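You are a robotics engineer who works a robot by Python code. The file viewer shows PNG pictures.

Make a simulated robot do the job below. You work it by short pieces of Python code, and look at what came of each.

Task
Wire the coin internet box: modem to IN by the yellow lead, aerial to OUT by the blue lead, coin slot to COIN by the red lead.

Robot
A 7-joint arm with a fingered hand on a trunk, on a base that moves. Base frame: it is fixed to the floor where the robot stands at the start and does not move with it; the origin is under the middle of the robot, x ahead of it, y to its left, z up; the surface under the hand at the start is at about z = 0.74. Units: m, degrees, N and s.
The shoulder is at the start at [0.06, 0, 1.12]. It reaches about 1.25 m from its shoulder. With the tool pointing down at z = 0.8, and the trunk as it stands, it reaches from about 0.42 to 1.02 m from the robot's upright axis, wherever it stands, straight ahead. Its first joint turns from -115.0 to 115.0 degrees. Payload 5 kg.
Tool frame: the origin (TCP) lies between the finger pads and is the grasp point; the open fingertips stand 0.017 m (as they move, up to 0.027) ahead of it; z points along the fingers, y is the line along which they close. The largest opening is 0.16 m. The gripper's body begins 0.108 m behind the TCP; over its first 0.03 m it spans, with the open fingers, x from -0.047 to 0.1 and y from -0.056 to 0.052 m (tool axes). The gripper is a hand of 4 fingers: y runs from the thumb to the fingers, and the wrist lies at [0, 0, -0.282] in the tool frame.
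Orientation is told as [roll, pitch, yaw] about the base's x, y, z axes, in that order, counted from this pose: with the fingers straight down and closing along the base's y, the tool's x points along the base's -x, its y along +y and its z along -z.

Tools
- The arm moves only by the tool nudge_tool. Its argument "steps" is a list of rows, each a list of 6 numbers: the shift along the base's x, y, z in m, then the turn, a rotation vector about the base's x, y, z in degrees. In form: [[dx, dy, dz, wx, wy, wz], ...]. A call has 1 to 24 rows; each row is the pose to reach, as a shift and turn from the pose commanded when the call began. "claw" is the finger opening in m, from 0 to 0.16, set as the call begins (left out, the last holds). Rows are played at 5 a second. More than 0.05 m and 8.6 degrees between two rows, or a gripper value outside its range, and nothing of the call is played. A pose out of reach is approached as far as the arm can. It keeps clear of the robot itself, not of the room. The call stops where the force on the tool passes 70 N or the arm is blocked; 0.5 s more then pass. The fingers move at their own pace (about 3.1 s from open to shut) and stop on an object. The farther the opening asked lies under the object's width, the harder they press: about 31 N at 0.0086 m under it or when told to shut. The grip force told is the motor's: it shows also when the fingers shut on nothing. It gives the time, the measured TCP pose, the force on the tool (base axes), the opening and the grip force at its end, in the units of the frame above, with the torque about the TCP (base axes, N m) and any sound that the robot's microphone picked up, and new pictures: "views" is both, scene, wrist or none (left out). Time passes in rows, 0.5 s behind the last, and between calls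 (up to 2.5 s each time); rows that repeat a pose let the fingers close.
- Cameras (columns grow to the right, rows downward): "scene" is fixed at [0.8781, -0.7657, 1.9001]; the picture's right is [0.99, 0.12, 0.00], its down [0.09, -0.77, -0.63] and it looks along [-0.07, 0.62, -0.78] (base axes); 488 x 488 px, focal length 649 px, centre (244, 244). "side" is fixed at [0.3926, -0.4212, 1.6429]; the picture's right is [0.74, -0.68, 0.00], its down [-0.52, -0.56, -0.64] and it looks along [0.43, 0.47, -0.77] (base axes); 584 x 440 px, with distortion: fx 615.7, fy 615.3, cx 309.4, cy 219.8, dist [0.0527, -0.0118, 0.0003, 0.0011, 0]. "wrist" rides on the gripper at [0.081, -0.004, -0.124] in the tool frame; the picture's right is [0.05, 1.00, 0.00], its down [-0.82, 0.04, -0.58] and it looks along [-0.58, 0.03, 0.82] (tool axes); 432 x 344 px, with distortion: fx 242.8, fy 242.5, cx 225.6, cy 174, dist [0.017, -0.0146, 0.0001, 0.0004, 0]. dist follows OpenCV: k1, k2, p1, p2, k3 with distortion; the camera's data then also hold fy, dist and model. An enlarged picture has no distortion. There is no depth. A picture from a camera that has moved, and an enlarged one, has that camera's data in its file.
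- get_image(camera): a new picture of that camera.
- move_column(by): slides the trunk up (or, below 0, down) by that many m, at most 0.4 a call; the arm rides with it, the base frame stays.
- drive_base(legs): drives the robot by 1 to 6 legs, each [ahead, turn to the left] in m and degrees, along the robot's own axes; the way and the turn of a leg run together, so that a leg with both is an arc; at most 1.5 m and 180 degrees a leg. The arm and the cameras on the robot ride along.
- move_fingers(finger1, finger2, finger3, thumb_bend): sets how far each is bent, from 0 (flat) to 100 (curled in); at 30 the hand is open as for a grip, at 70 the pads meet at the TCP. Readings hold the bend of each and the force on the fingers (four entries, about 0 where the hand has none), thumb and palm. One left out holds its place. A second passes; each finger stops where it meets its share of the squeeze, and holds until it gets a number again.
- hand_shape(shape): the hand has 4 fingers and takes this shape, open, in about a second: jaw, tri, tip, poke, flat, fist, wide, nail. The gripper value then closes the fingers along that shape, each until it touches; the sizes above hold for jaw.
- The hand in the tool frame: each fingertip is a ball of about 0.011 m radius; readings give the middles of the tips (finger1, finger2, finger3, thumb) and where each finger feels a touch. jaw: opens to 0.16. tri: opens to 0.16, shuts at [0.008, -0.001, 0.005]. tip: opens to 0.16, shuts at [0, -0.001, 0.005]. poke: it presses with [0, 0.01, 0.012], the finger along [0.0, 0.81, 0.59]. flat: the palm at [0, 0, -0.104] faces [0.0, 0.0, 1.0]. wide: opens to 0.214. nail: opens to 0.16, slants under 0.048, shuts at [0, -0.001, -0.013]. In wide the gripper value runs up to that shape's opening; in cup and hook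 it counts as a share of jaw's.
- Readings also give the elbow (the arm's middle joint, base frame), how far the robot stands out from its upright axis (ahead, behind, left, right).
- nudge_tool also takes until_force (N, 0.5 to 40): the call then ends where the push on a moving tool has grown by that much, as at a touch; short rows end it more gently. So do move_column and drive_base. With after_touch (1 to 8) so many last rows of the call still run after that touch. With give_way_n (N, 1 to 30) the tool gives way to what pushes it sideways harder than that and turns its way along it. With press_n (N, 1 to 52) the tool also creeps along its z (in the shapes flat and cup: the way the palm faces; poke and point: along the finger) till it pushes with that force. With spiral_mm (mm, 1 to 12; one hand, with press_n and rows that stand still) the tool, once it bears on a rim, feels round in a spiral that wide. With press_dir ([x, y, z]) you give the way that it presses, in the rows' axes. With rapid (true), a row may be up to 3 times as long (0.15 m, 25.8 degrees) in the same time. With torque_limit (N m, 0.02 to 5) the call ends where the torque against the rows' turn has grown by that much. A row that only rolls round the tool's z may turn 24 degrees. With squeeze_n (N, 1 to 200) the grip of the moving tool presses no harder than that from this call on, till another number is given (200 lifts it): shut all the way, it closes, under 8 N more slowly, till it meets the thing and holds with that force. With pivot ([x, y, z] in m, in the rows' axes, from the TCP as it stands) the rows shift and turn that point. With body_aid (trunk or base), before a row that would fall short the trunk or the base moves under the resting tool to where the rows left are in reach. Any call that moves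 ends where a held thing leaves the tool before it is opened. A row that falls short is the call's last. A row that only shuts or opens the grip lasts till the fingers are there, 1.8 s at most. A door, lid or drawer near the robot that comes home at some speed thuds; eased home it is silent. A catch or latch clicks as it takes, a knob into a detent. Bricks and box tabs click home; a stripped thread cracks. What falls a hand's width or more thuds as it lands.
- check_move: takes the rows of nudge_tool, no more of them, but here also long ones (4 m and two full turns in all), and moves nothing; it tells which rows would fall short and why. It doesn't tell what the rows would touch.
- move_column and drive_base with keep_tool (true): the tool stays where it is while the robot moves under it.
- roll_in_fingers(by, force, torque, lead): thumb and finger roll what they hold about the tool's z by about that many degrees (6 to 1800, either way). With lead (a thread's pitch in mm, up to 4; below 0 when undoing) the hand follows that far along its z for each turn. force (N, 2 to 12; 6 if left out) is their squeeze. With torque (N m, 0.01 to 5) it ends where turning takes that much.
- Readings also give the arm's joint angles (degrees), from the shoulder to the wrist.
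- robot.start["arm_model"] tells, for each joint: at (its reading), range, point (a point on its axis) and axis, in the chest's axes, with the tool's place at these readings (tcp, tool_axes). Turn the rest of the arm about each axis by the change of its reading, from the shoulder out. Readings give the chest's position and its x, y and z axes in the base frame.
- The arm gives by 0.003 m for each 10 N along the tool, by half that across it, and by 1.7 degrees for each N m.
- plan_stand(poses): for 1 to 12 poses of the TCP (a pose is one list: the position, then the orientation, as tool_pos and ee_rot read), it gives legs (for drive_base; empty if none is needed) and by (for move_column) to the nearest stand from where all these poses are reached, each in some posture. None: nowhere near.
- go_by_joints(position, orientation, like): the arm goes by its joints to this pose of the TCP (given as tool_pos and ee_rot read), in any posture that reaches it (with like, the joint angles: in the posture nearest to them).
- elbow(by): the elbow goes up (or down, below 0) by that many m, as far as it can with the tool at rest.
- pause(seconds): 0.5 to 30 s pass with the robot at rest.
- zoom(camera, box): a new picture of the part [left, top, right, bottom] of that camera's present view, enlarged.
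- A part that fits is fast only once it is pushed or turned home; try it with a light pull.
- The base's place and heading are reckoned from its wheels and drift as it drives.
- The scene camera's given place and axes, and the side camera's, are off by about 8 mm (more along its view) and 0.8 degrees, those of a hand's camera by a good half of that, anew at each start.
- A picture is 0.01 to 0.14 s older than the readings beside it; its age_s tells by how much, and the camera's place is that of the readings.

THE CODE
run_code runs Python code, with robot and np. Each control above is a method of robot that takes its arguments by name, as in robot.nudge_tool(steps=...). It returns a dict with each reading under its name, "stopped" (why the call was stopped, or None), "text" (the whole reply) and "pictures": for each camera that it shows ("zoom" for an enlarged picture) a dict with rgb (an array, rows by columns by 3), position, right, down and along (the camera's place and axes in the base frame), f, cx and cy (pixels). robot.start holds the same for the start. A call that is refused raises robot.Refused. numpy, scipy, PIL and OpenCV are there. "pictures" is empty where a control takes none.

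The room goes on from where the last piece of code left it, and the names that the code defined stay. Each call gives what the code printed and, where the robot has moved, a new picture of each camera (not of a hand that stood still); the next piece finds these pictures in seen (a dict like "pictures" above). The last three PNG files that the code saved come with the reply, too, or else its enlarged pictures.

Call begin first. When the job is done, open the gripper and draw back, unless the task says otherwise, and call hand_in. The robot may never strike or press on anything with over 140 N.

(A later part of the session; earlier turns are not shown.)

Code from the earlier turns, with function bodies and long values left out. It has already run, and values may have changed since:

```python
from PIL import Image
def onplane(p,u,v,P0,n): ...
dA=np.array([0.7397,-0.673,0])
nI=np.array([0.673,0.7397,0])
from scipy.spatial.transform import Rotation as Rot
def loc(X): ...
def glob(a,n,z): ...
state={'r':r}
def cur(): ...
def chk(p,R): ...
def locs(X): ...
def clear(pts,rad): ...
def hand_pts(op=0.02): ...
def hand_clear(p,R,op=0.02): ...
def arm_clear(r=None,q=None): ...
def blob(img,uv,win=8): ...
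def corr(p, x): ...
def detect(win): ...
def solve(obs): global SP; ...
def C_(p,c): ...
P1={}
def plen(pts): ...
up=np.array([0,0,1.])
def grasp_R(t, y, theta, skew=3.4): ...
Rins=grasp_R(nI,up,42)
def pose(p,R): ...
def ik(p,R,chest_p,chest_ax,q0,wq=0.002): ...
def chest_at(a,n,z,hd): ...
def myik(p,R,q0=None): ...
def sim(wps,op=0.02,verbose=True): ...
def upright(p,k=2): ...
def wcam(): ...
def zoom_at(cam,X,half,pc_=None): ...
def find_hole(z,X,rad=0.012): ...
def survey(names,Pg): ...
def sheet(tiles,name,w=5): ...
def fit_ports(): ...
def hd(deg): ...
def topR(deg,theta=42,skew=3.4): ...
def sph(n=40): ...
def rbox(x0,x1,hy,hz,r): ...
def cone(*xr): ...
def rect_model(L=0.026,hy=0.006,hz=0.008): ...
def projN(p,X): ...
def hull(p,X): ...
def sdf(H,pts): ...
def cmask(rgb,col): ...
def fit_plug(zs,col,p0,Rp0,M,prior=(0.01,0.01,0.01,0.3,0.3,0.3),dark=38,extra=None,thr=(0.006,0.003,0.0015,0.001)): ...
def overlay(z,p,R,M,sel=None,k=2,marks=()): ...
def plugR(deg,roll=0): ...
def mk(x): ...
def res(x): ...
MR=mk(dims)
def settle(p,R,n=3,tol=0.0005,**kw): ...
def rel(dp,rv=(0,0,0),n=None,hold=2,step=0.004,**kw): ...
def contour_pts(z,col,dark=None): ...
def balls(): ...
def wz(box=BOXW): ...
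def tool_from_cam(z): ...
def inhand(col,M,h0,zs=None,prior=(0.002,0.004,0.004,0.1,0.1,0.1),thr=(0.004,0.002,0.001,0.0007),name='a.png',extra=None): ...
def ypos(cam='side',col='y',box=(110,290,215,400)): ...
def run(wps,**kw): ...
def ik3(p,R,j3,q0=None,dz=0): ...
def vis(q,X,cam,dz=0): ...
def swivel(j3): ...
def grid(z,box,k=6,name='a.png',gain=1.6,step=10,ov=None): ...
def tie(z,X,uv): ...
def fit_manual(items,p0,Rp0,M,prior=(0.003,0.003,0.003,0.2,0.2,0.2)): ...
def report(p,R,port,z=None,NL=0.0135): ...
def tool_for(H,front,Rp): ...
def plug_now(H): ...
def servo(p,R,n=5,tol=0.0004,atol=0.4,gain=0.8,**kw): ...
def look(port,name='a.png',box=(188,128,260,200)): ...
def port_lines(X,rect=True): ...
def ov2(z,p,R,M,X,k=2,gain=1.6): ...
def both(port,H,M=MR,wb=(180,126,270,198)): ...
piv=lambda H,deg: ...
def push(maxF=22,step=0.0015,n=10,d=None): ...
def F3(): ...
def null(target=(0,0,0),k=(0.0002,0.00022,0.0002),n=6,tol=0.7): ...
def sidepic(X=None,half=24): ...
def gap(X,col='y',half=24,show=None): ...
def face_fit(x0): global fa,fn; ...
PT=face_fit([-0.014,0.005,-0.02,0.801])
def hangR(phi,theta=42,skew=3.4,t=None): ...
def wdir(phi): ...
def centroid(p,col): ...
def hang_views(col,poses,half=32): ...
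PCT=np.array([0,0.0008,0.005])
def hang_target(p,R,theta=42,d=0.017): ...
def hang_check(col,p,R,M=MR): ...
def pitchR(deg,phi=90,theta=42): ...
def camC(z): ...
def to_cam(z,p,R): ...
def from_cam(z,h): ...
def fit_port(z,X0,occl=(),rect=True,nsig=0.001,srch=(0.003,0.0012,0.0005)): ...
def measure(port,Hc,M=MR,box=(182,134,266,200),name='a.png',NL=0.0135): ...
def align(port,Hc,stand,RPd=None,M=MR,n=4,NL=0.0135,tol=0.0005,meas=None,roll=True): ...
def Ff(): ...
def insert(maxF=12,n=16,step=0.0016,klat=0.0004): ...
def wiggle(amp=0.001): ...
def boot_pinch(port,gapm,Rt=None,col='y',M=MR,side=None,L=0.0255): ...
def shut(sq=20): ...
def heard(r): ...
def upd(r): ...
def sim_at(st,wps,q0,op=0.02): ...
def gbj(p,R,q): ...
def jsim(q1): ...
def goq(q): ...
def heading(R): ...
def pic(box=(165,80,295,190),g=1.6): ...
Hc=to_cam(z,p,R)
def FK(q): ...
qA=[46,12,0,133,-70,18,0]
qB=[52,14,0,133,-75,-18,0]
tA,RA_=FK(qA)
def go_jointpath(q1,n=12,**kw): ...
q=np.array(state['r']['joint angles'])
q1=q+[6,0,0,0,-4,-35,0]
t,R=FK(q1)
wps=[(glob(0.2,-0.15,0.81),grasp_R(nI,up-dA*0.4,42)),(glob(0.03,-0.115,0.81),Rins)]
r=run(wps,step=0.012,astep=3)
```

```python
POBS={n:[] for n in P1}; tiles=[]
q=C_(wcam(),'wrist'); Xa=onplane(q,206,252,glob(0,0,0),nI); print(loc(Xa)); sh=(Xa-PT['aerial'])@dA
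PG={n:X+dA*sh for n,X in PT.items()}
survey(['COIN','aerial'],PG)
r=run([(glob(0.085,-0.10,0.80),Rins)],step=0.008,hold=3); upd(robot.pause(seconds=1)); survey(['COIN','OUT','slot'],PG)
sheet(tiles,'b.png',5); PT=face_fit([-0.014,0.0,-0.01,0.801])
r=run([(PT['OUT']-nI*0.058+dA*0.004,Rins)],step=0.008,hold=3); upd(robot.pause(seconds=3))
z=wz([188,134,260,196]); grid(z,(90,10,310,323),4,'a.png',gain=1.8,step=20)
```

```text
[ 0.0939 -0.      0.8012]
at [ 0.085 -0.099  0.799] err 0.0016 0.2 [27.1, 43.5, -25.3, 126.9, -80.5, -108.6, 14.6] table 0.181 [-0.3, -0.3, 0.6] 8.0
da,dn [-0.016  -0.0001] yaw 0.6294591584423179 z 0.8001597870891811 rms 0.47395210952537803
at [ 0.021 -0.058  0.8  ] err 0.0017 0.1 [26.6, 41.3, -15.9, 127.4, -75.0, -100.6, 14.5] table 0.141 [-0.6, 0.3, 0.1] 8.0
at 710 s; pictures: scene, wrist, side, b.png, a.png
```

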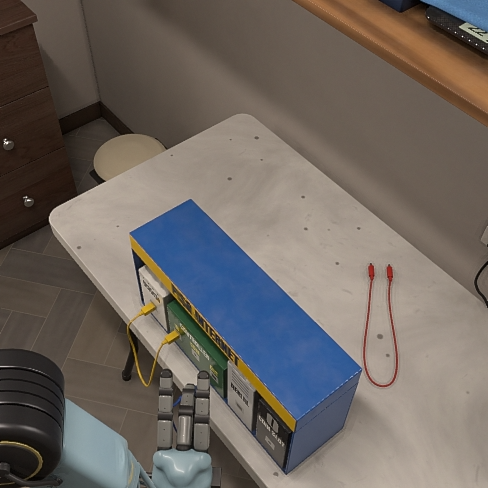

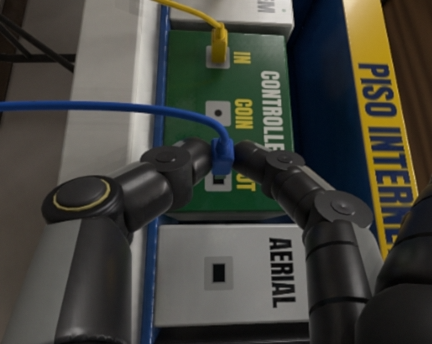

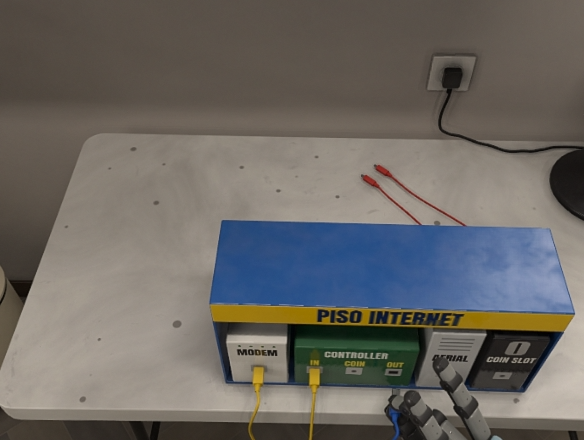

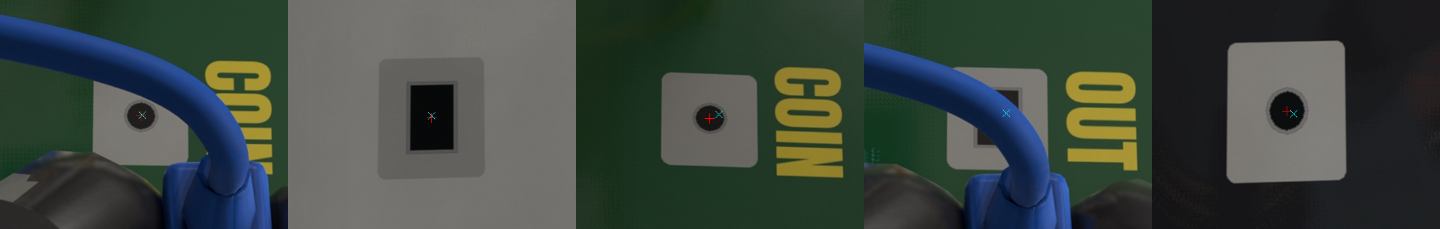

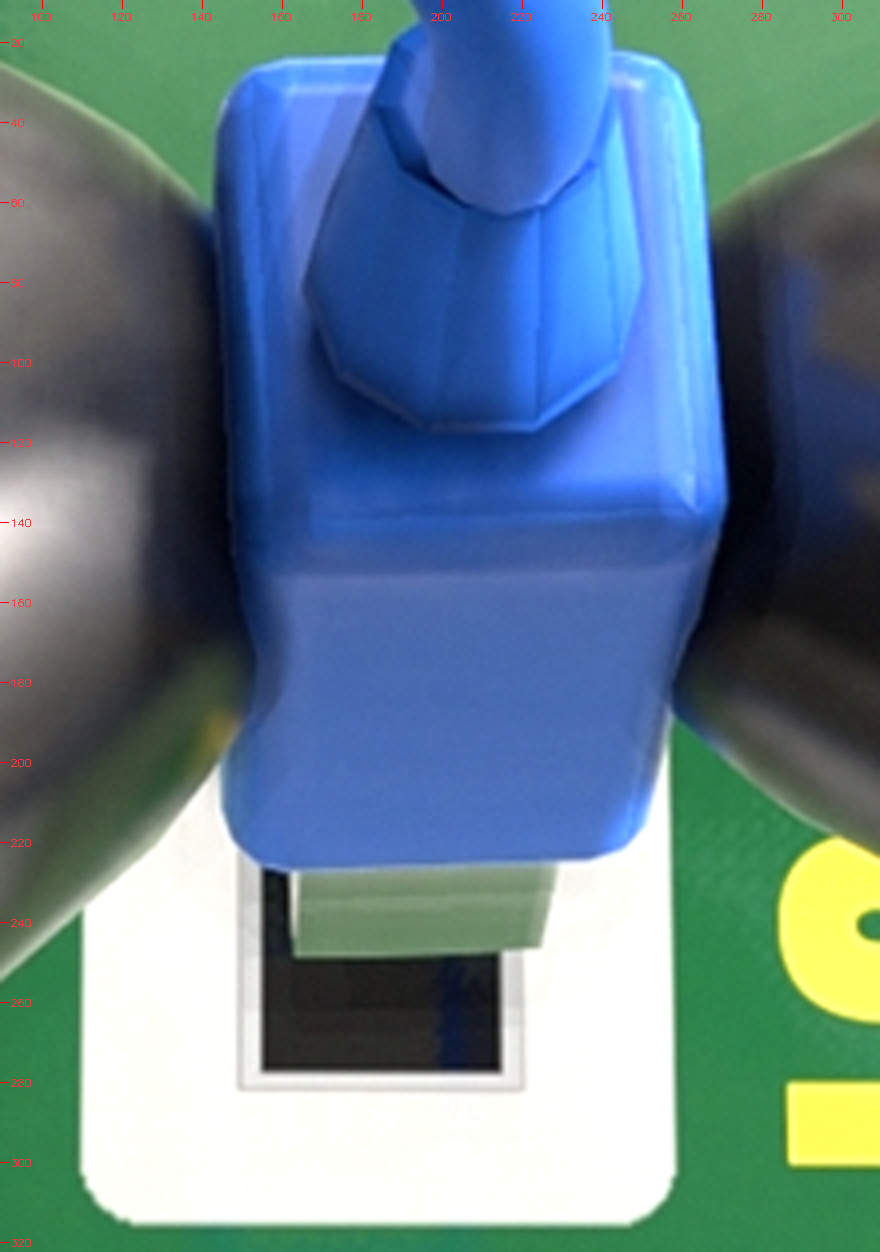

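```python
items=[(z,'body',[(163,23.5),(180,23),(248,22),(259,28),(149,29),(143,50),(264,45),(267,85),(271,130),(264,165),(252,212),(246,221),(235,224.5),(200,225.5),(163,227),(150,223),(145,208)],0.00015),
 (z,'nose',[(162.5,232),(163,245),(175,248.5),(200,247.5),(220,246.5),(227,235)],0.00015),
 (z,'boot',[(165.5,82),(174,104),(197,117),(224,117),(244,103),(250,80),(187,21),(175,58)],0.0003)]
p,R=fit_manual(items,*from_cam(z,Hc),MR,prior=(0.003,0.005,0.005,0.2,0.2,0.2)); Hc=to_cam(z,p,R); report(p,R,PT['OUT'],z)
RP=np.c_[fn,up,np.cross(fn,up)]
z,p,R,X=align(PT['OUT'],Hc,0.010,n=1)
z,p,R,X=align(X,Hc,0.003,n=4); print(arm_clear(),state['r']['joint angles'])
```

```text
res [ 0.   0.1 -0.4 -0.2 -0.3  1.   0.4  0.1  0.2 -0.1  0.3 -0.1 -0.2 -0.4 -0.3  0.1  0.4  0.1  0.3  0.2  0.2 -0.   1.  -0.   0.2 -0.3 -0.   0.  -0.4  0.4 -1.3]
sigma [0.74 0.08 0.17] [0.6 0.3 0.3]
tip-port (a,n,z) mm [  2.2 -26.6   1.2] yaw(+right) 7.4 pitch(+up) -0.1 roll(top to right) -2.8
pinch in plug mm [-15.4   0.3   1.5] theta 34.5
port pts 35 inl 35 [ 0.0196 -0.0028  0.8017] moved mm [ 0.5 -3.1  1.5]
tip-port mm [  1.4 -23.5  -0.3] yaw 8.0 pitch -0.1 roll -2.8
rel -> [ 0.0247 -0.0451  0.8012] F(a,n,z) [-0.07  0.17 -0.25] M [-0.03, -0.03, 0.0] w 0.1328 8.1 ff [0.0, 8.0, 0.0, 0.0, 8.3, 0.0] None 
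port pts 36 inl 36 [ 0.0196 -0.0027  0.8015] moved mm [ 0.6 -3.   1.3]
tip-port mm [  0.2 -11.6  -0.2] yaw -0.3 pitch 0.2 roll -0.1
port pts 36 inl 36 [ 0.0197 -0.0027  0.8014] moved mm [ 0. -0. -0.]
tip-port mm [  0.2 -11.6  -0.2] yaw -0.3 pitch 0.2 roll -0.1
rel -> [ 0.0256 -0.0355  0.7993] F(a,n,z) [ 0.07  0.16 -0.17] M [-0.02, -0.03, -0.01] w 0.1328 8.1 ff [0.1, 7.9, 0.0, 0.1, 8.2, 0.0] None 
port pts 27 inl 27 [ 0.0196 -0.0026  0.8009] moved mm [-0.   0.1 -0.5]
tip-port mm [ 1.2 -1.8 -0.5] yaw -0.2 pitch 0.2 roll 0.0
rel -> [ 0.0261 -0.0369  0.8006] F(a,n,z) [-0.28 -0.14 -0.64] M [0.02, 0.0, -0.02] w 0.1328 8.4 ff [0.0, 8.0, 0.0, 0.1, 8.3, 0.0] None 
port pts 26 inl 26 [ 0.019  -0.0026  0.8004] moved mm [-0.7  0.1 -1.1]
tip-port mm [ 0.6 -2.3  0.3] yaw -0.2 pitch 0.3 roll 0.0
rel -> [ 0.0231 -0.0363  0.8   ] F(a,n,z) [-0.31 -0.11 -0.28] M [-0.04, -0.03, 0.02] w 0.1328 7.6 ff [0.0, 8.1, 0.0, 0.0, 8.2, 0.0] None 
port pts 30 inl 30 [ 0.0188 -0.0028  0.8006] moved mm [-0.9 -0.1 -0.8]
tip-port mm [-0.6 -2.9  0.1] yaw -0.2 pitch 0.2 roll 0.0
rel -> [ 0.0231 -0.0363  0.8   ] F(a,n,z) [-0.04  0.19 -0.31] M [-0.02, 0.0, -0.01] w 0.1328 7.8 ff [0.1, 8.0, 0.0, 0.0, 8.3, 0.1] None 
port pts 30 inl 30 [ 0.0188 -0.0028  0.8006] moved mm [-0.9 -0.1 -0.8]
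tip-port mm [-0.6 -2.9  0.1] yaw -0.2 pitch 0.2 roll 0.0
{'box': 0.126, 'table': 0.085, 'wall': 0.747, 'shelf': 0.525, 'fan': 0.433, 'sidecam': 0.395} [26.1, 45.5, -16.5, 118.6, -80.0, -105.2, 20.0]
at 716 s; pictures: scene, wrist, side, a.png
```

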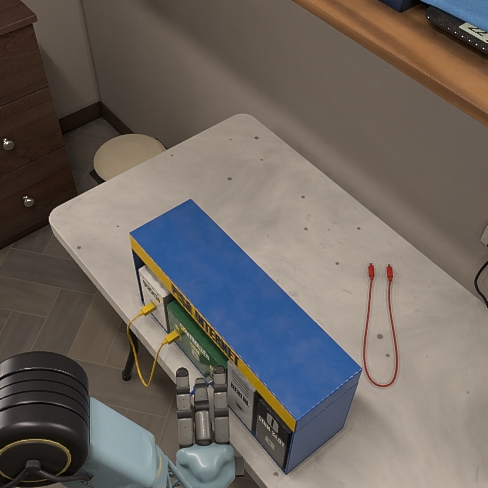

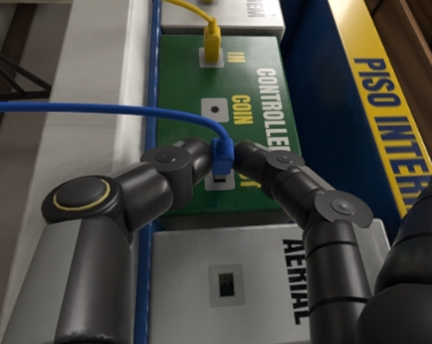

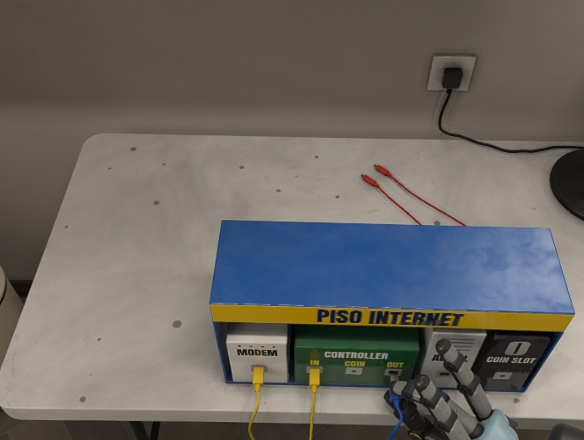

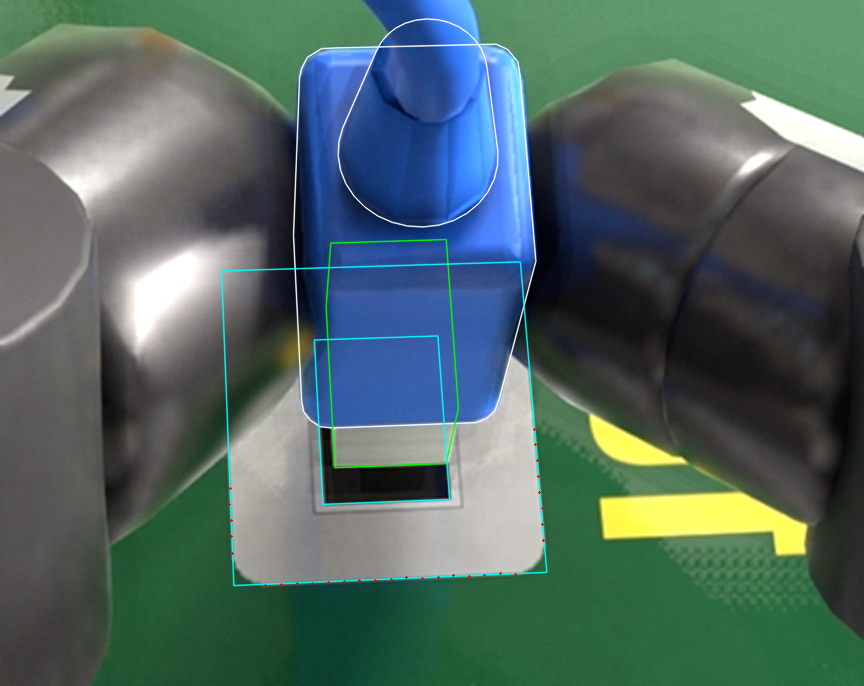

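```python
def insert(maxF=12,n=16,step=0.0016,klat=0.0004,maxadv=1,maxM=9):
    n0=np.dot(state['r']['tool_pos'],fn); adv=0
    for i in range(n):
        F=Ff()
        if -F[1]>maxF-0.7 and abs(F[0])<1.2 and abs(F[2])<1.2: break
        ax=np.clip((maxF+F[1])*0.00028,-0.001,min(step,maxadv-adv+0.0003)); lat=np.clip(np.where(np.abs(F)>0.35,F,0)*klat,-0.0008,0.0008)
        rows=[[float(x) for x in np.r_[(fn*ax+fa*lat[0]+up*lat[2])*k/3,0,0,0]] for k in(1,2,3,3,3,3)]
        r=upd(robot.nudge_tool(steps=rows,until_force=8.0)); adv=np.dot(r['tool_pos'],fn)-n0
        print(i,'adv',round(adv*1000,1),loc(r['tool_pos']),np.round(Ff(),1),r['moment'],r['finger forces'],r['stopped'] or '')
        if adv>maxadv or np.linalg.norm(r['moment'])>maxM: break
insert(7,maxadv=0.008,maxM=0.14)
z,p,R,X2=measure(X,Hc)
```

```text
0 adv 0.2 [ 0.0256 -0.036   0.8001] [-0.3  0.2 -0.4] [0.0, -0.02, -0.03] [0.0, 8.1, 0.0, 0.0, 8.4, 0.0] 
1 adv 2.9 [ 0.0238 -0.0333  0.8019] [-0.2 -0.2  0. ] [-0.03, -0.01, -0.02] [0.0, 8.0, 0.0, 0.1, 8.3, 0.1] 
2 adv 5.6 [ 0.0238 -0.0307  0.8003] [-0.1  0.4 -0.3] [0.01, 0.0, -0.03] [0.0, 8.1, 0.0, 0.0, 8.2, 0.0] 
3 adv 5.5 [ 0.0239 -0.0307  0.8001] [ 0.1 -0.1 -0.7] [-0.01, 0.03, 0.02] [0.0, 7.9, 0.0, 0.0, 8.4, 0.0] 
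4 adv 5.6 [ 0.0235 -0.0306  0.8002] [-0.6 -3.7  0.8] [-0.15, 0.11, -0.12] [0.0, 8.0, 0.0, 0.1, 11.7, 0.0] 
port pts 24 inl 24 [ 0.0183 -0.0029  0.8007] moved mm [-0.5 -0.2  0.1]
tip-port mm [-0.6  3.1 -0.1] yaw -0.1 pitch -0.2 roll 0.0
at 723 s; pictures: scene, wrist, side, a.png
```

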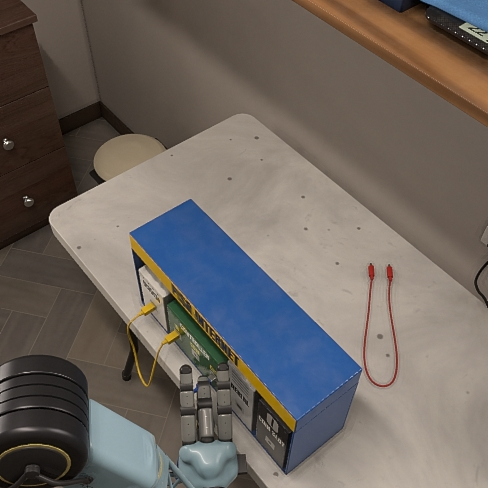

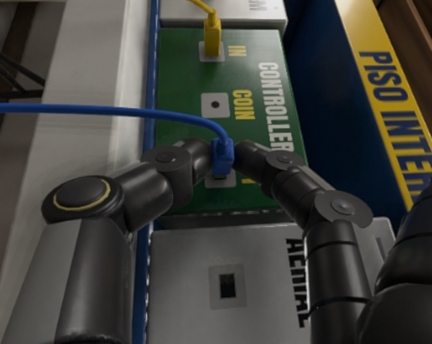

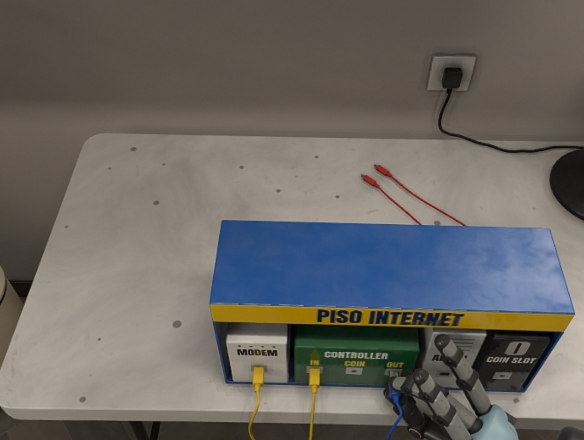

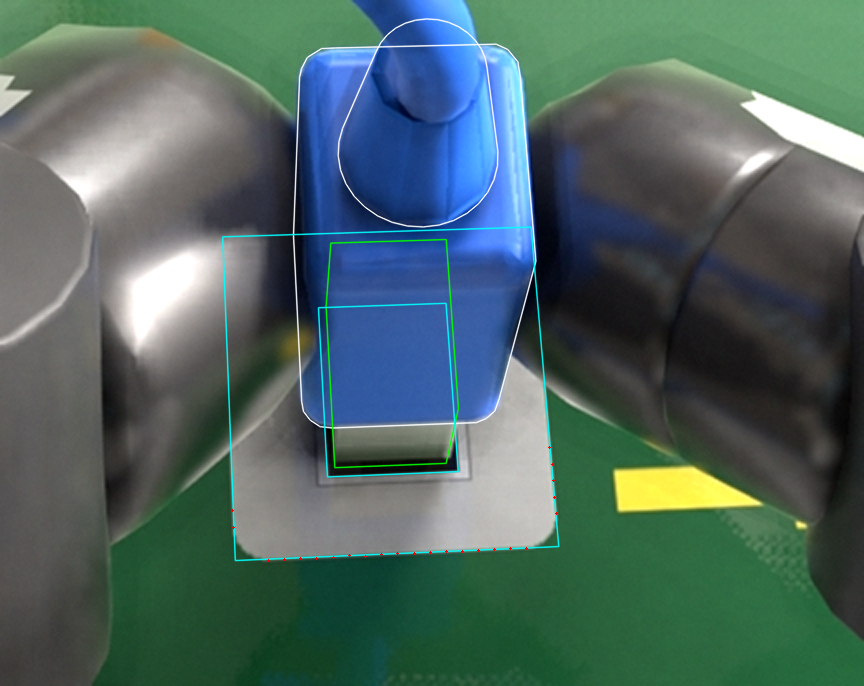

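```python
tp,tR=cur(); pv=tR@np.array([0,0,0.0045])
r=rel(-fn*0.0003,rv=(0,0,-12),n=12,pivot=[float(x) for x in pv]); print(r['joint angles'])
z=wz([188,134,260,196]); grid(z,(90,10,310,323),4,'a.png',gain=1.8,step=20)
```

```text
rel -> [ 0.0227 -0.0307  0.7995] F(a,n,z) [-1.96 -1.42 -0.25] M [-0.03, -0.02, 0.04] w 0.1328 8.5 ff [0.0, 7.9, 0.1, 0.1, 8.5, 0.0] None 
[26.4, 42.7, -13.8, 126.3, -68.7, -100.5, 15.9]
at 726 s; pictures: scene, wrist, side, a.png
```

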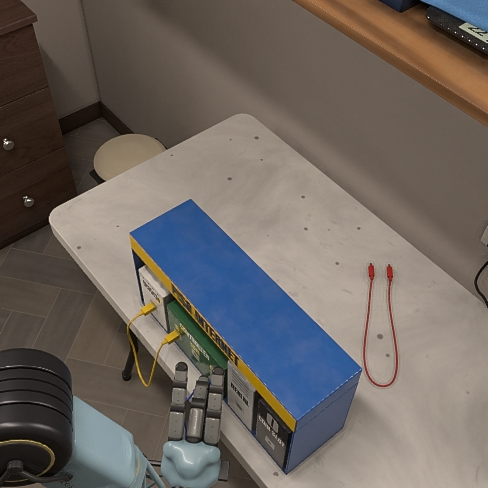

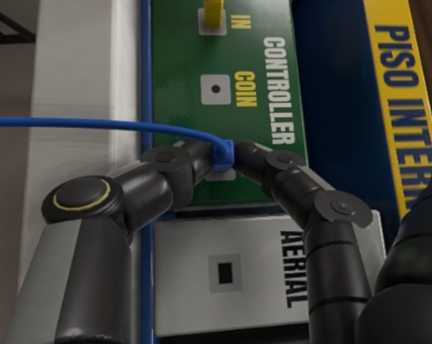

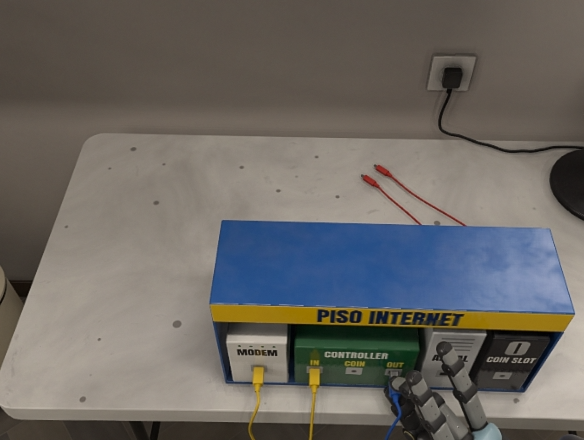

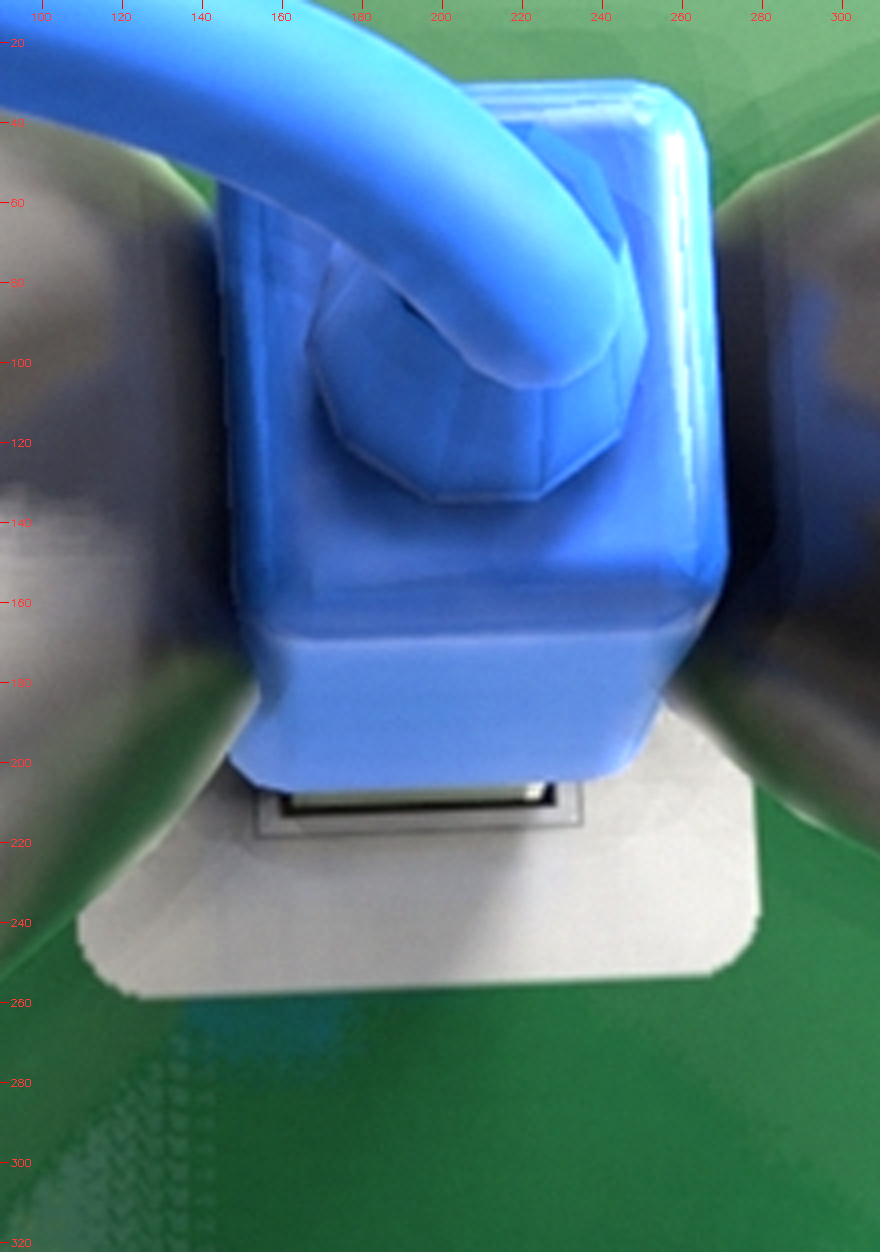

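```python
items=[(z,'body',[(215,30),(248,29),(260,34),(266,50),(269,100),(271.5,148),(253,190),(246,202),(235,204.5),(200,206),(165,207.5),(151,204),(147,197),(144,60)],0.00015),
 (z,'boot',[(166,95),(174,121),(198,135),(224,134),(244,119),(251,93),(239,52),(224,40)],0.0002)]
p,R=fit_manual(items,*from_cam(z,Hc),MR,prior=(0.001,0.005,0.005,0.2,0.3,0.2)); Hc=to_cam(z,p,R); report(p,R,X2,z)
z,p,R,X2=measure(X2,Hc)
insert(7,maxadv=0.0052,maxM=0.14,klat=0.0003)
z,p,R,X2=measure(X2,Hc)
```

```text
res [-0.1 -0.1 -0.1  0.8  0.8  0.5 -0.3  0.3 -0.1 -0.1  0.   0.1  0.1  0.4 -0.1  0.6 -0.3 -0.4 -0.3 -0.5 -0.7  0.2]
sigma [0.7  0.12 0.26] [0.7 0.3 0.3]
tip-port (a,n,z) mm [ 1.   4.9 -0.6] yaw(+right) 0.6 pitch(+up) 0.7 roll(top to right) -0.1
pinch in plug mm [-15.5   0.2   1.6] theta 45.2
port pts 16 inl 15 [ 0.0195 -0.0029  0.7968] moved mm [ 1.2  0.  -3.9]
tip-port mm [-0.1  4.9  3.3] yaw 1.2 pitch 0.7 roll -0.1
0 adv 2.3 [ 0.0229 -0.0284  0.7994] [-1.5 -2.8 -0.7] [0.0, -0.02, 0.05] [0.1, 8.0, 0.0, 0.0, 8.8, 0.0] 
1 adv 2.0 [ 0.0218 -0.0287  0.8008] [-1.1 -4.  -1.1] [-0.04, 0.03, 0.01] [0.0, 8.0, 0.1, 0.0, 9.2, 0.0] 
2 adv 2.3 [ 0.0217 -0.0285  0.8005] [-1.5 -4.3 -0.8] [-0.04, 0.0, 0.01] [0.1, 8.2, 0.1, 0.0, 9.1, 0.0] 
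3 adv 5.0 [ 0.0217 -0.0257  0.7996] [-0.6 -2.7  0. ] [0.01, -0.02, 0.02] [0.1, 8.6, 0.0, 0.0, 8.3, 0.1] 
4 adv 5.4 [ 0.0215 -0.0253  0.7995] [-0.6 -3.4  0.7] [0.04, -0.06, 0.04] [0.0, 8.9, 0.0, 0.1, 8.2, 0.0] 
port pts 15 inl 15 [ 0.0201 -0.0029  0.7952] moved mm [ 0.6  0.  -1.7]
tip-port mm [-1.6  9.3  5.6] yaw 1.3 pitch 0.7 roll -0.2
at 733 s; pictures: scene, wrist, side, a.png
```

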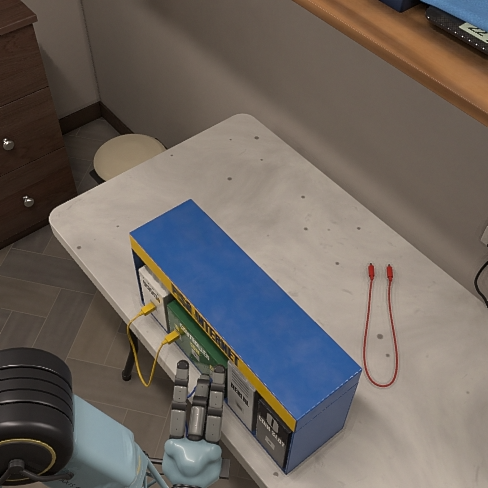

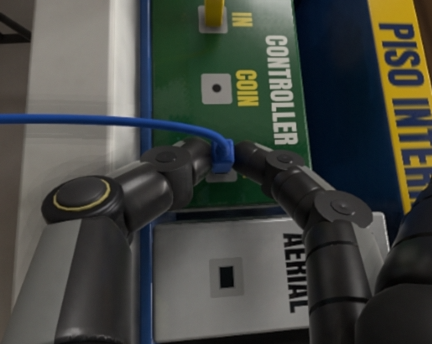

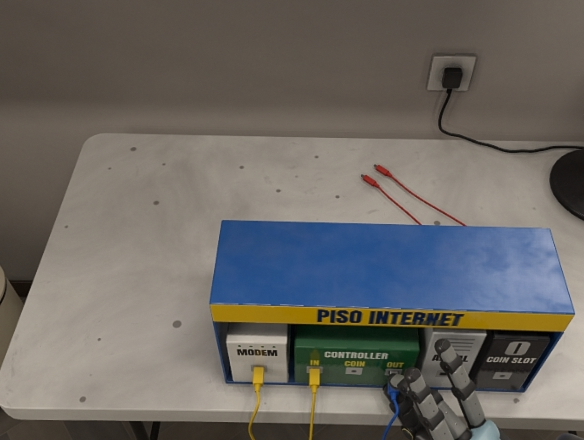

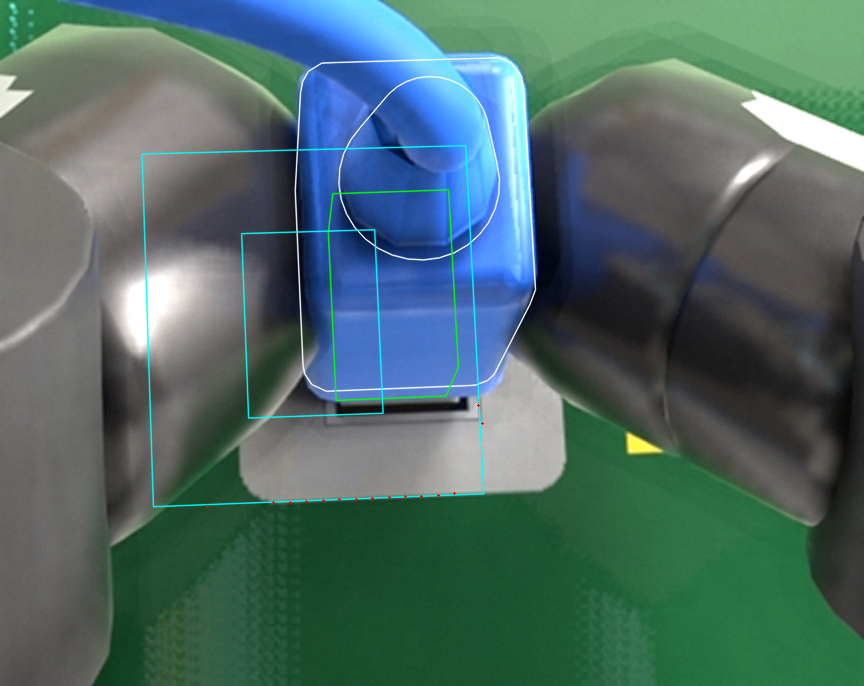

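```python
import inspect
null(target=(0,-0.5,0))
print(F3())
rel([0,0,0],n=1,hold=6,claw=0.017)
Image.fromarray(sidepic(X+dA*0.013+nI*0.002)).save('b.png')
z=wz([165,105,285,200]); Image.fromarray(z['rgb']).save('a.png')
```

```text
rel -> [ 0.0215 -0.0253  0.7995] F(a,n,z) [-0.6  -3.52  0.18] M [0.02, 0.0, 0.02] w 0.1327 8.6 ff [0.0, 8.8, 0.0, 0.0, 8.3, 0.1] None 
rel -> [ 0.0216 -0.0255  0.7995] F(a,n,z) [-0.41 -1.25  0.46] M [0.01, -0.03, 0.03] w 0.1327 8.7 ff [0.0, 8.6, 0.0, 0.0, 8.1, 0.0] None 
rel -> [ 0.021  -0.0256  0.7995] F(a,n,z) [-0.26  1.33  0.25] M [-0.03, -0.02, 0.01] w 0.1328 8.5 ff [0.0, 8.5, 0.0, 0.0, 7.8, 0.0] None 
rel -> [ 0.0209 -0.0255  0.8   ] F(a,n,z) [-0.01 -0.35 -0.01] M [0.01, 0.01, 0.0] w 0.1327 7.6 ff [0.1, 8.3, 0.0, 0.1, 8.3, 0.0] None 
[-0.0093 -0.3464 -0.01  ]
rel -> [ 0.0202 -0.0267  0.8008] F(a,n,z) [-0.15 -0.88  0.61] M [-0.06, 0.05, -0.03] w 0.0157 0.0 ff [0.0, 0.0, 0.0, 0.0, 1.7, 0.1] None
at 741 s; pictures: scene, wrist, side, b.png, a.png
```

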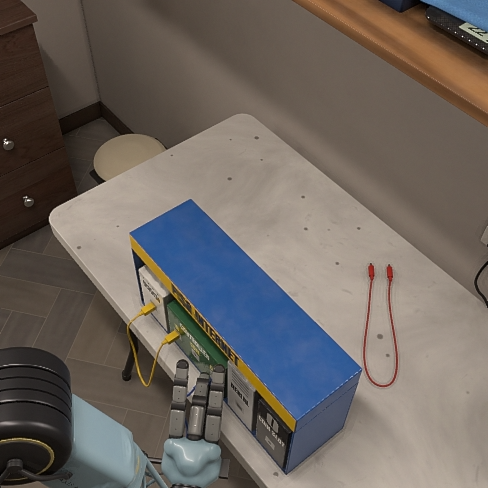

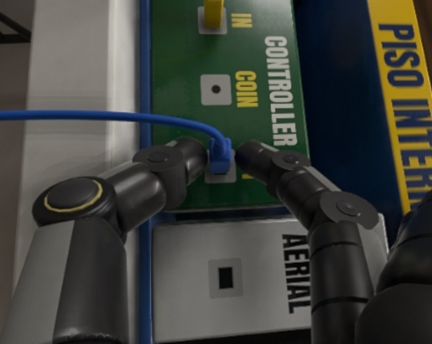

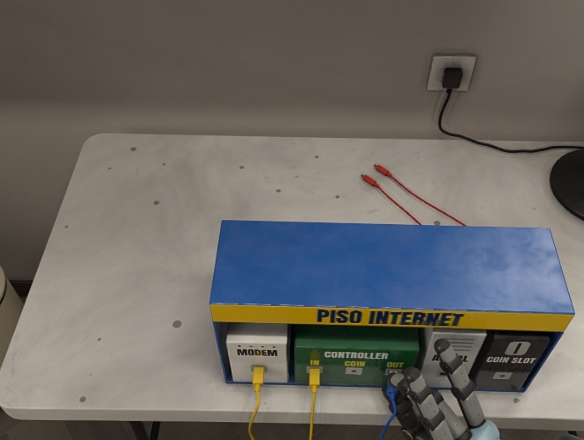

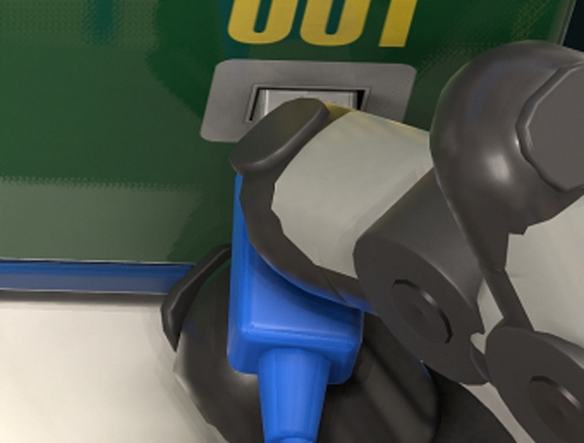

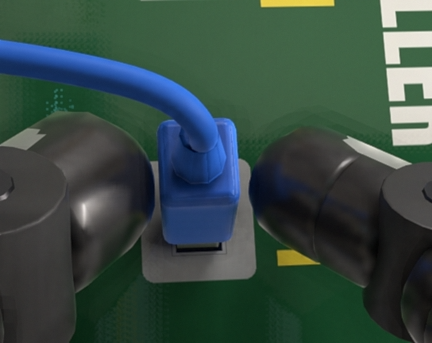

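```python
rel(dA*0.045-nI*0.02,step=0.004,hold=3,claw=0.02)
Image.fromarray(sidepic(X+dA*0.013+nI*0.002)).save('b.png')
z=wz([150,60,300,180]); Image.fromarray(z['rgb']).save('a.png')
```

```text
rel -> [ 0.0668 -0.0462  0.7998] F(a,n,z) [ 0.19 -0.03 -0.15] M [-0.01, 0.01, -0.02] w 0.0197 0.0 ff [0.0, 0.1, 0.1, 0.0, 0.0, 0.0] None
at 744 s; pictures: scene, wrist, side, b.png, a.png
```

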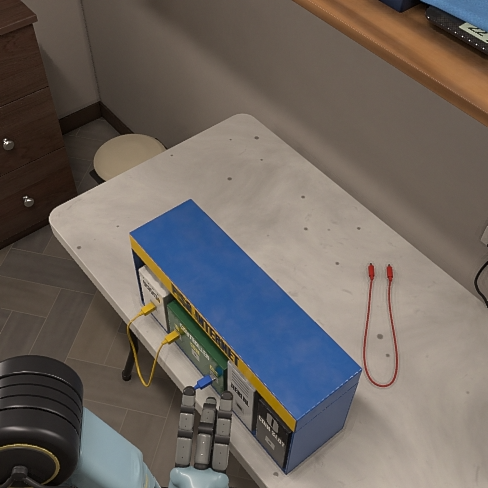

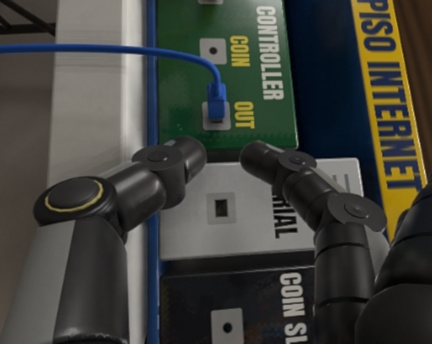

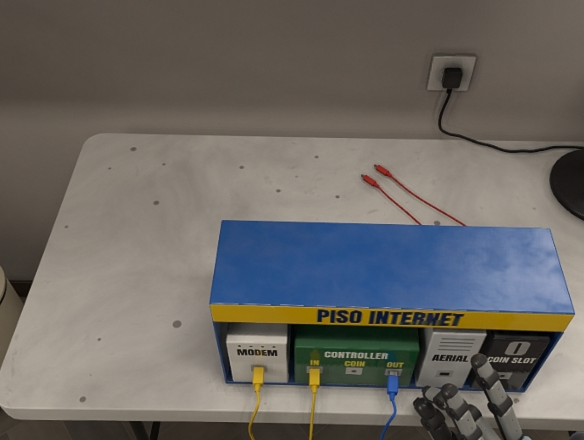

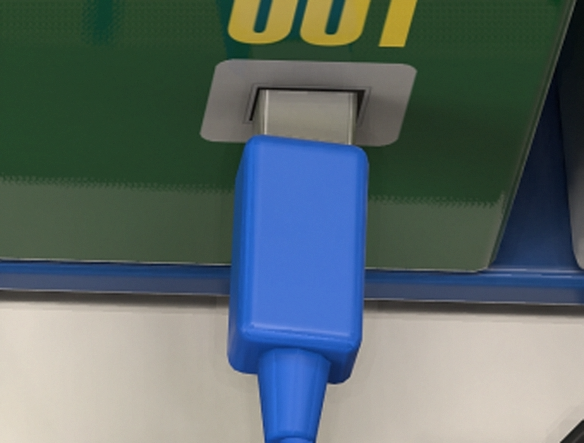

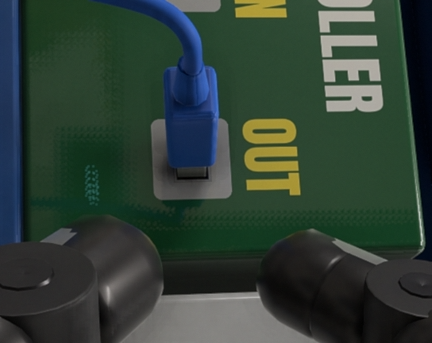

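```python
z=boot_pinch(X,0.0068); Image.fromarray(z['rgb']).save('a.png')
print(loc(state['r']['tool_pos']),F3(),state['r']['finger forces'],state['r']['joint angles'])
Image.fromarray(sidepic(X+dA*0.013+nI*0.002)).save('b.png')
```

```text
servo 2 [-0.4 -2.  -0.8] [-0.  -0.  -0.1] [-0.2, 0.6, -0.7]
[ 0.0221 -0.0488  0.8   ] [ 0.2818  0.1212 -0.13  ] [0.0, 0.0, 0.1, 0.0, 0.0, 0.0] [26.6, 42.1, -14.8, 127.5, -71.4, -101.1, 13.9]
at 750 s; pictures: scene, wrist, side, a.png, b.png
```

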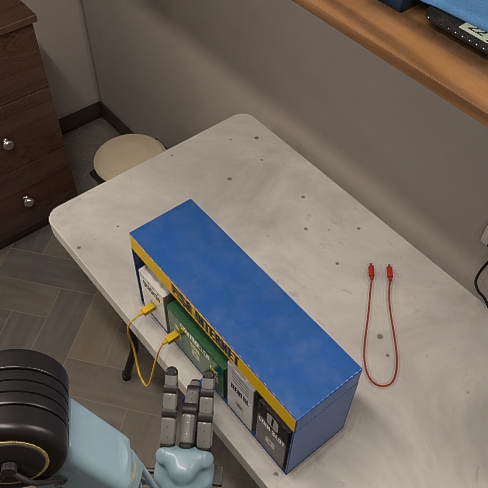

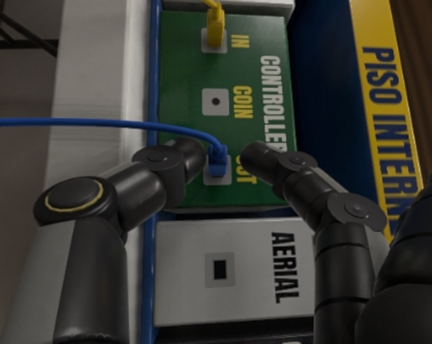

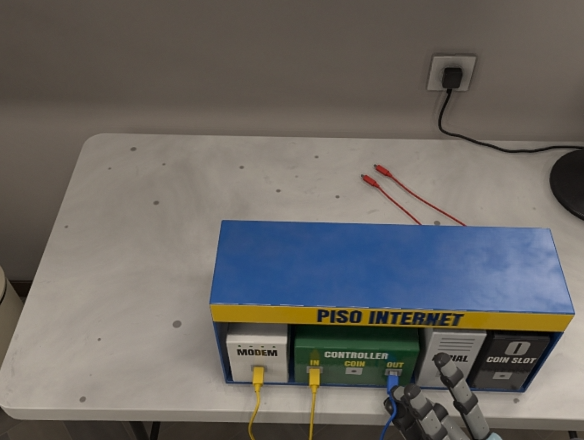

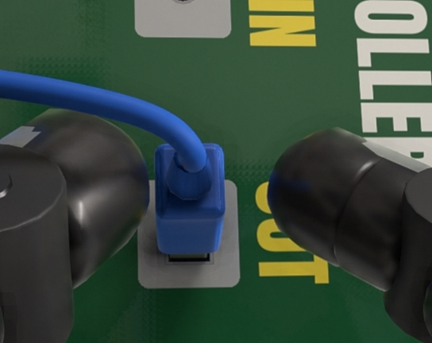

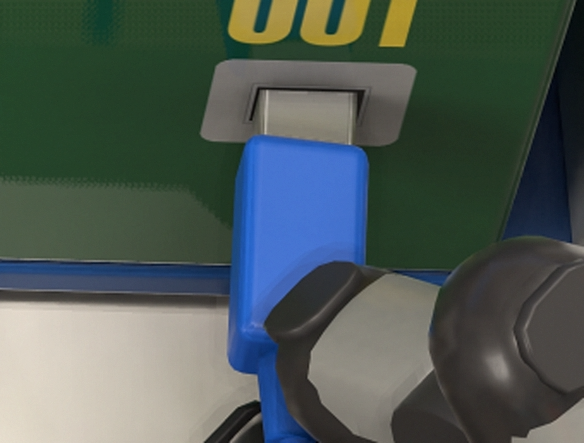

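```python
rel(-up*0.0025,n=2,hold=4,claw=0.012)
z=wz([165,105,285,200]); Image.fromarray(z['rgb']).save('a.png')
Image.fromarray(sidepic(X+dA*0.013+nI*0.002-nI*0.02,half=30)).save('b.png')
```

```text
rel -> [ 0.0236 -0.0484  0.7983] F(a,n,z) [ 0.21  0.02 -0.02] M [0.03, -0.04, 0.0] w 0.0126 0.0 ff [0.0, 0.0, 0.0, 0.1, 0.0, 0.1] None
at 752 s; pictures: scene, wrist, side, a.png, b.png
```

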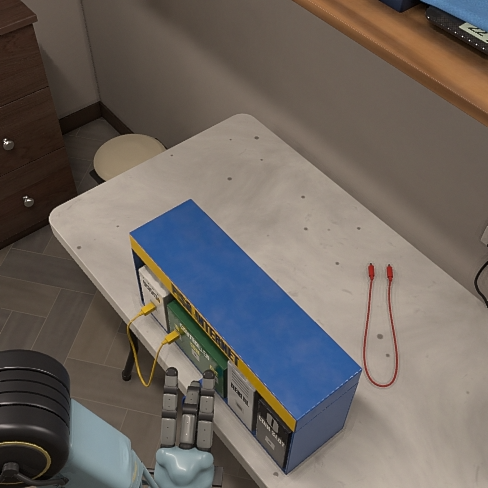

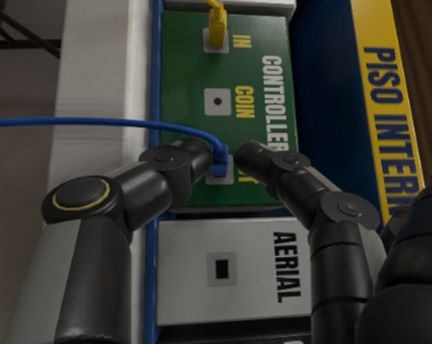

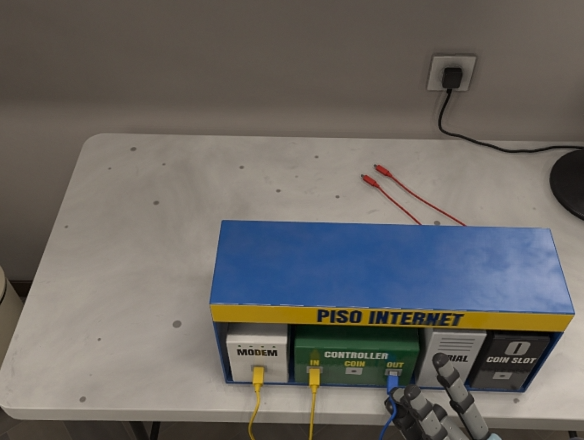

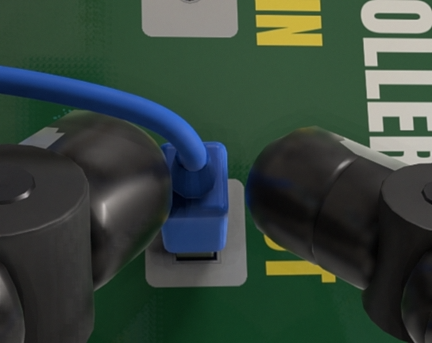

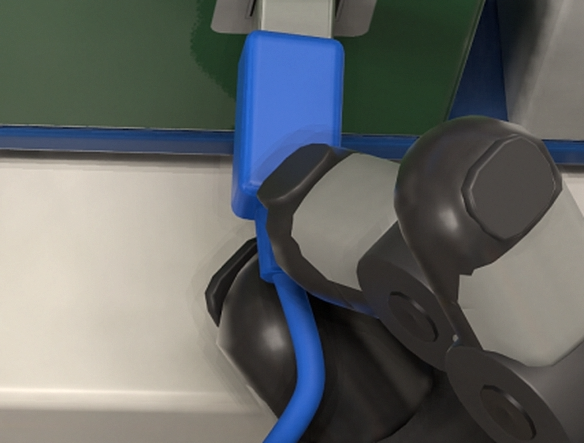

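```python
print(PCT); print(RP)
p0_=X-fn*0.007
p2,R2,pc_=hang_check('b',p0_,RP)
print(loc(p2),R2)
```

```text
[0.     0.0008 0.005 ]
[[ 0.6648  0.      0.747 ]
 [ 0.747   0.     -0.6648]
 [-0.      1.      0.    ]]
pts [99] rms mm [0.13]
pinch in plug [-32.5   2.2   5. ] tool y in plug [0.015 0.999 0.046]
[ 0.0188 -0.0105  0.8002] [[ 0.7448 -0.0361  0.6663]
 [ 0.6637 -0.0642 -0.7453]
 [ 0.0697  0.9973 -0.0239]]
at 752 s; pictures: a.png
```

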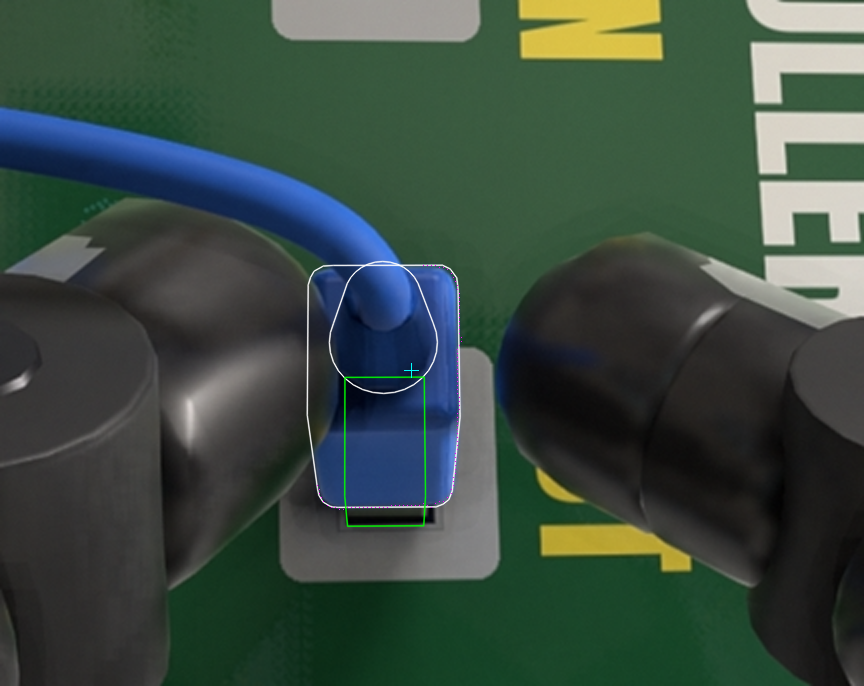

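```python
rel(-dA*0.005-up*0.0022-nI*0.0005,n=3,hold=4)
p2,R2,pc_=hang_check('b',p2,R2)
```

```text
rel -> [ 0.0175 -0.0486  0.7964] F(a,n,z) [-0.3  -0.28  0.04] M [0.01, 0.01, -0.01] w 0.0126 0.1 ff [0.0, 0.1, 0.0, 0.1, 0.1, 0.0] None 
pts [112] rms mm [0.32]
pinch in plug [-32.6  -0.8   5.4] tool y in plug [0.007 0.996 0.092]
at 753 s; pictures: scene, wrist, side, a.png
```

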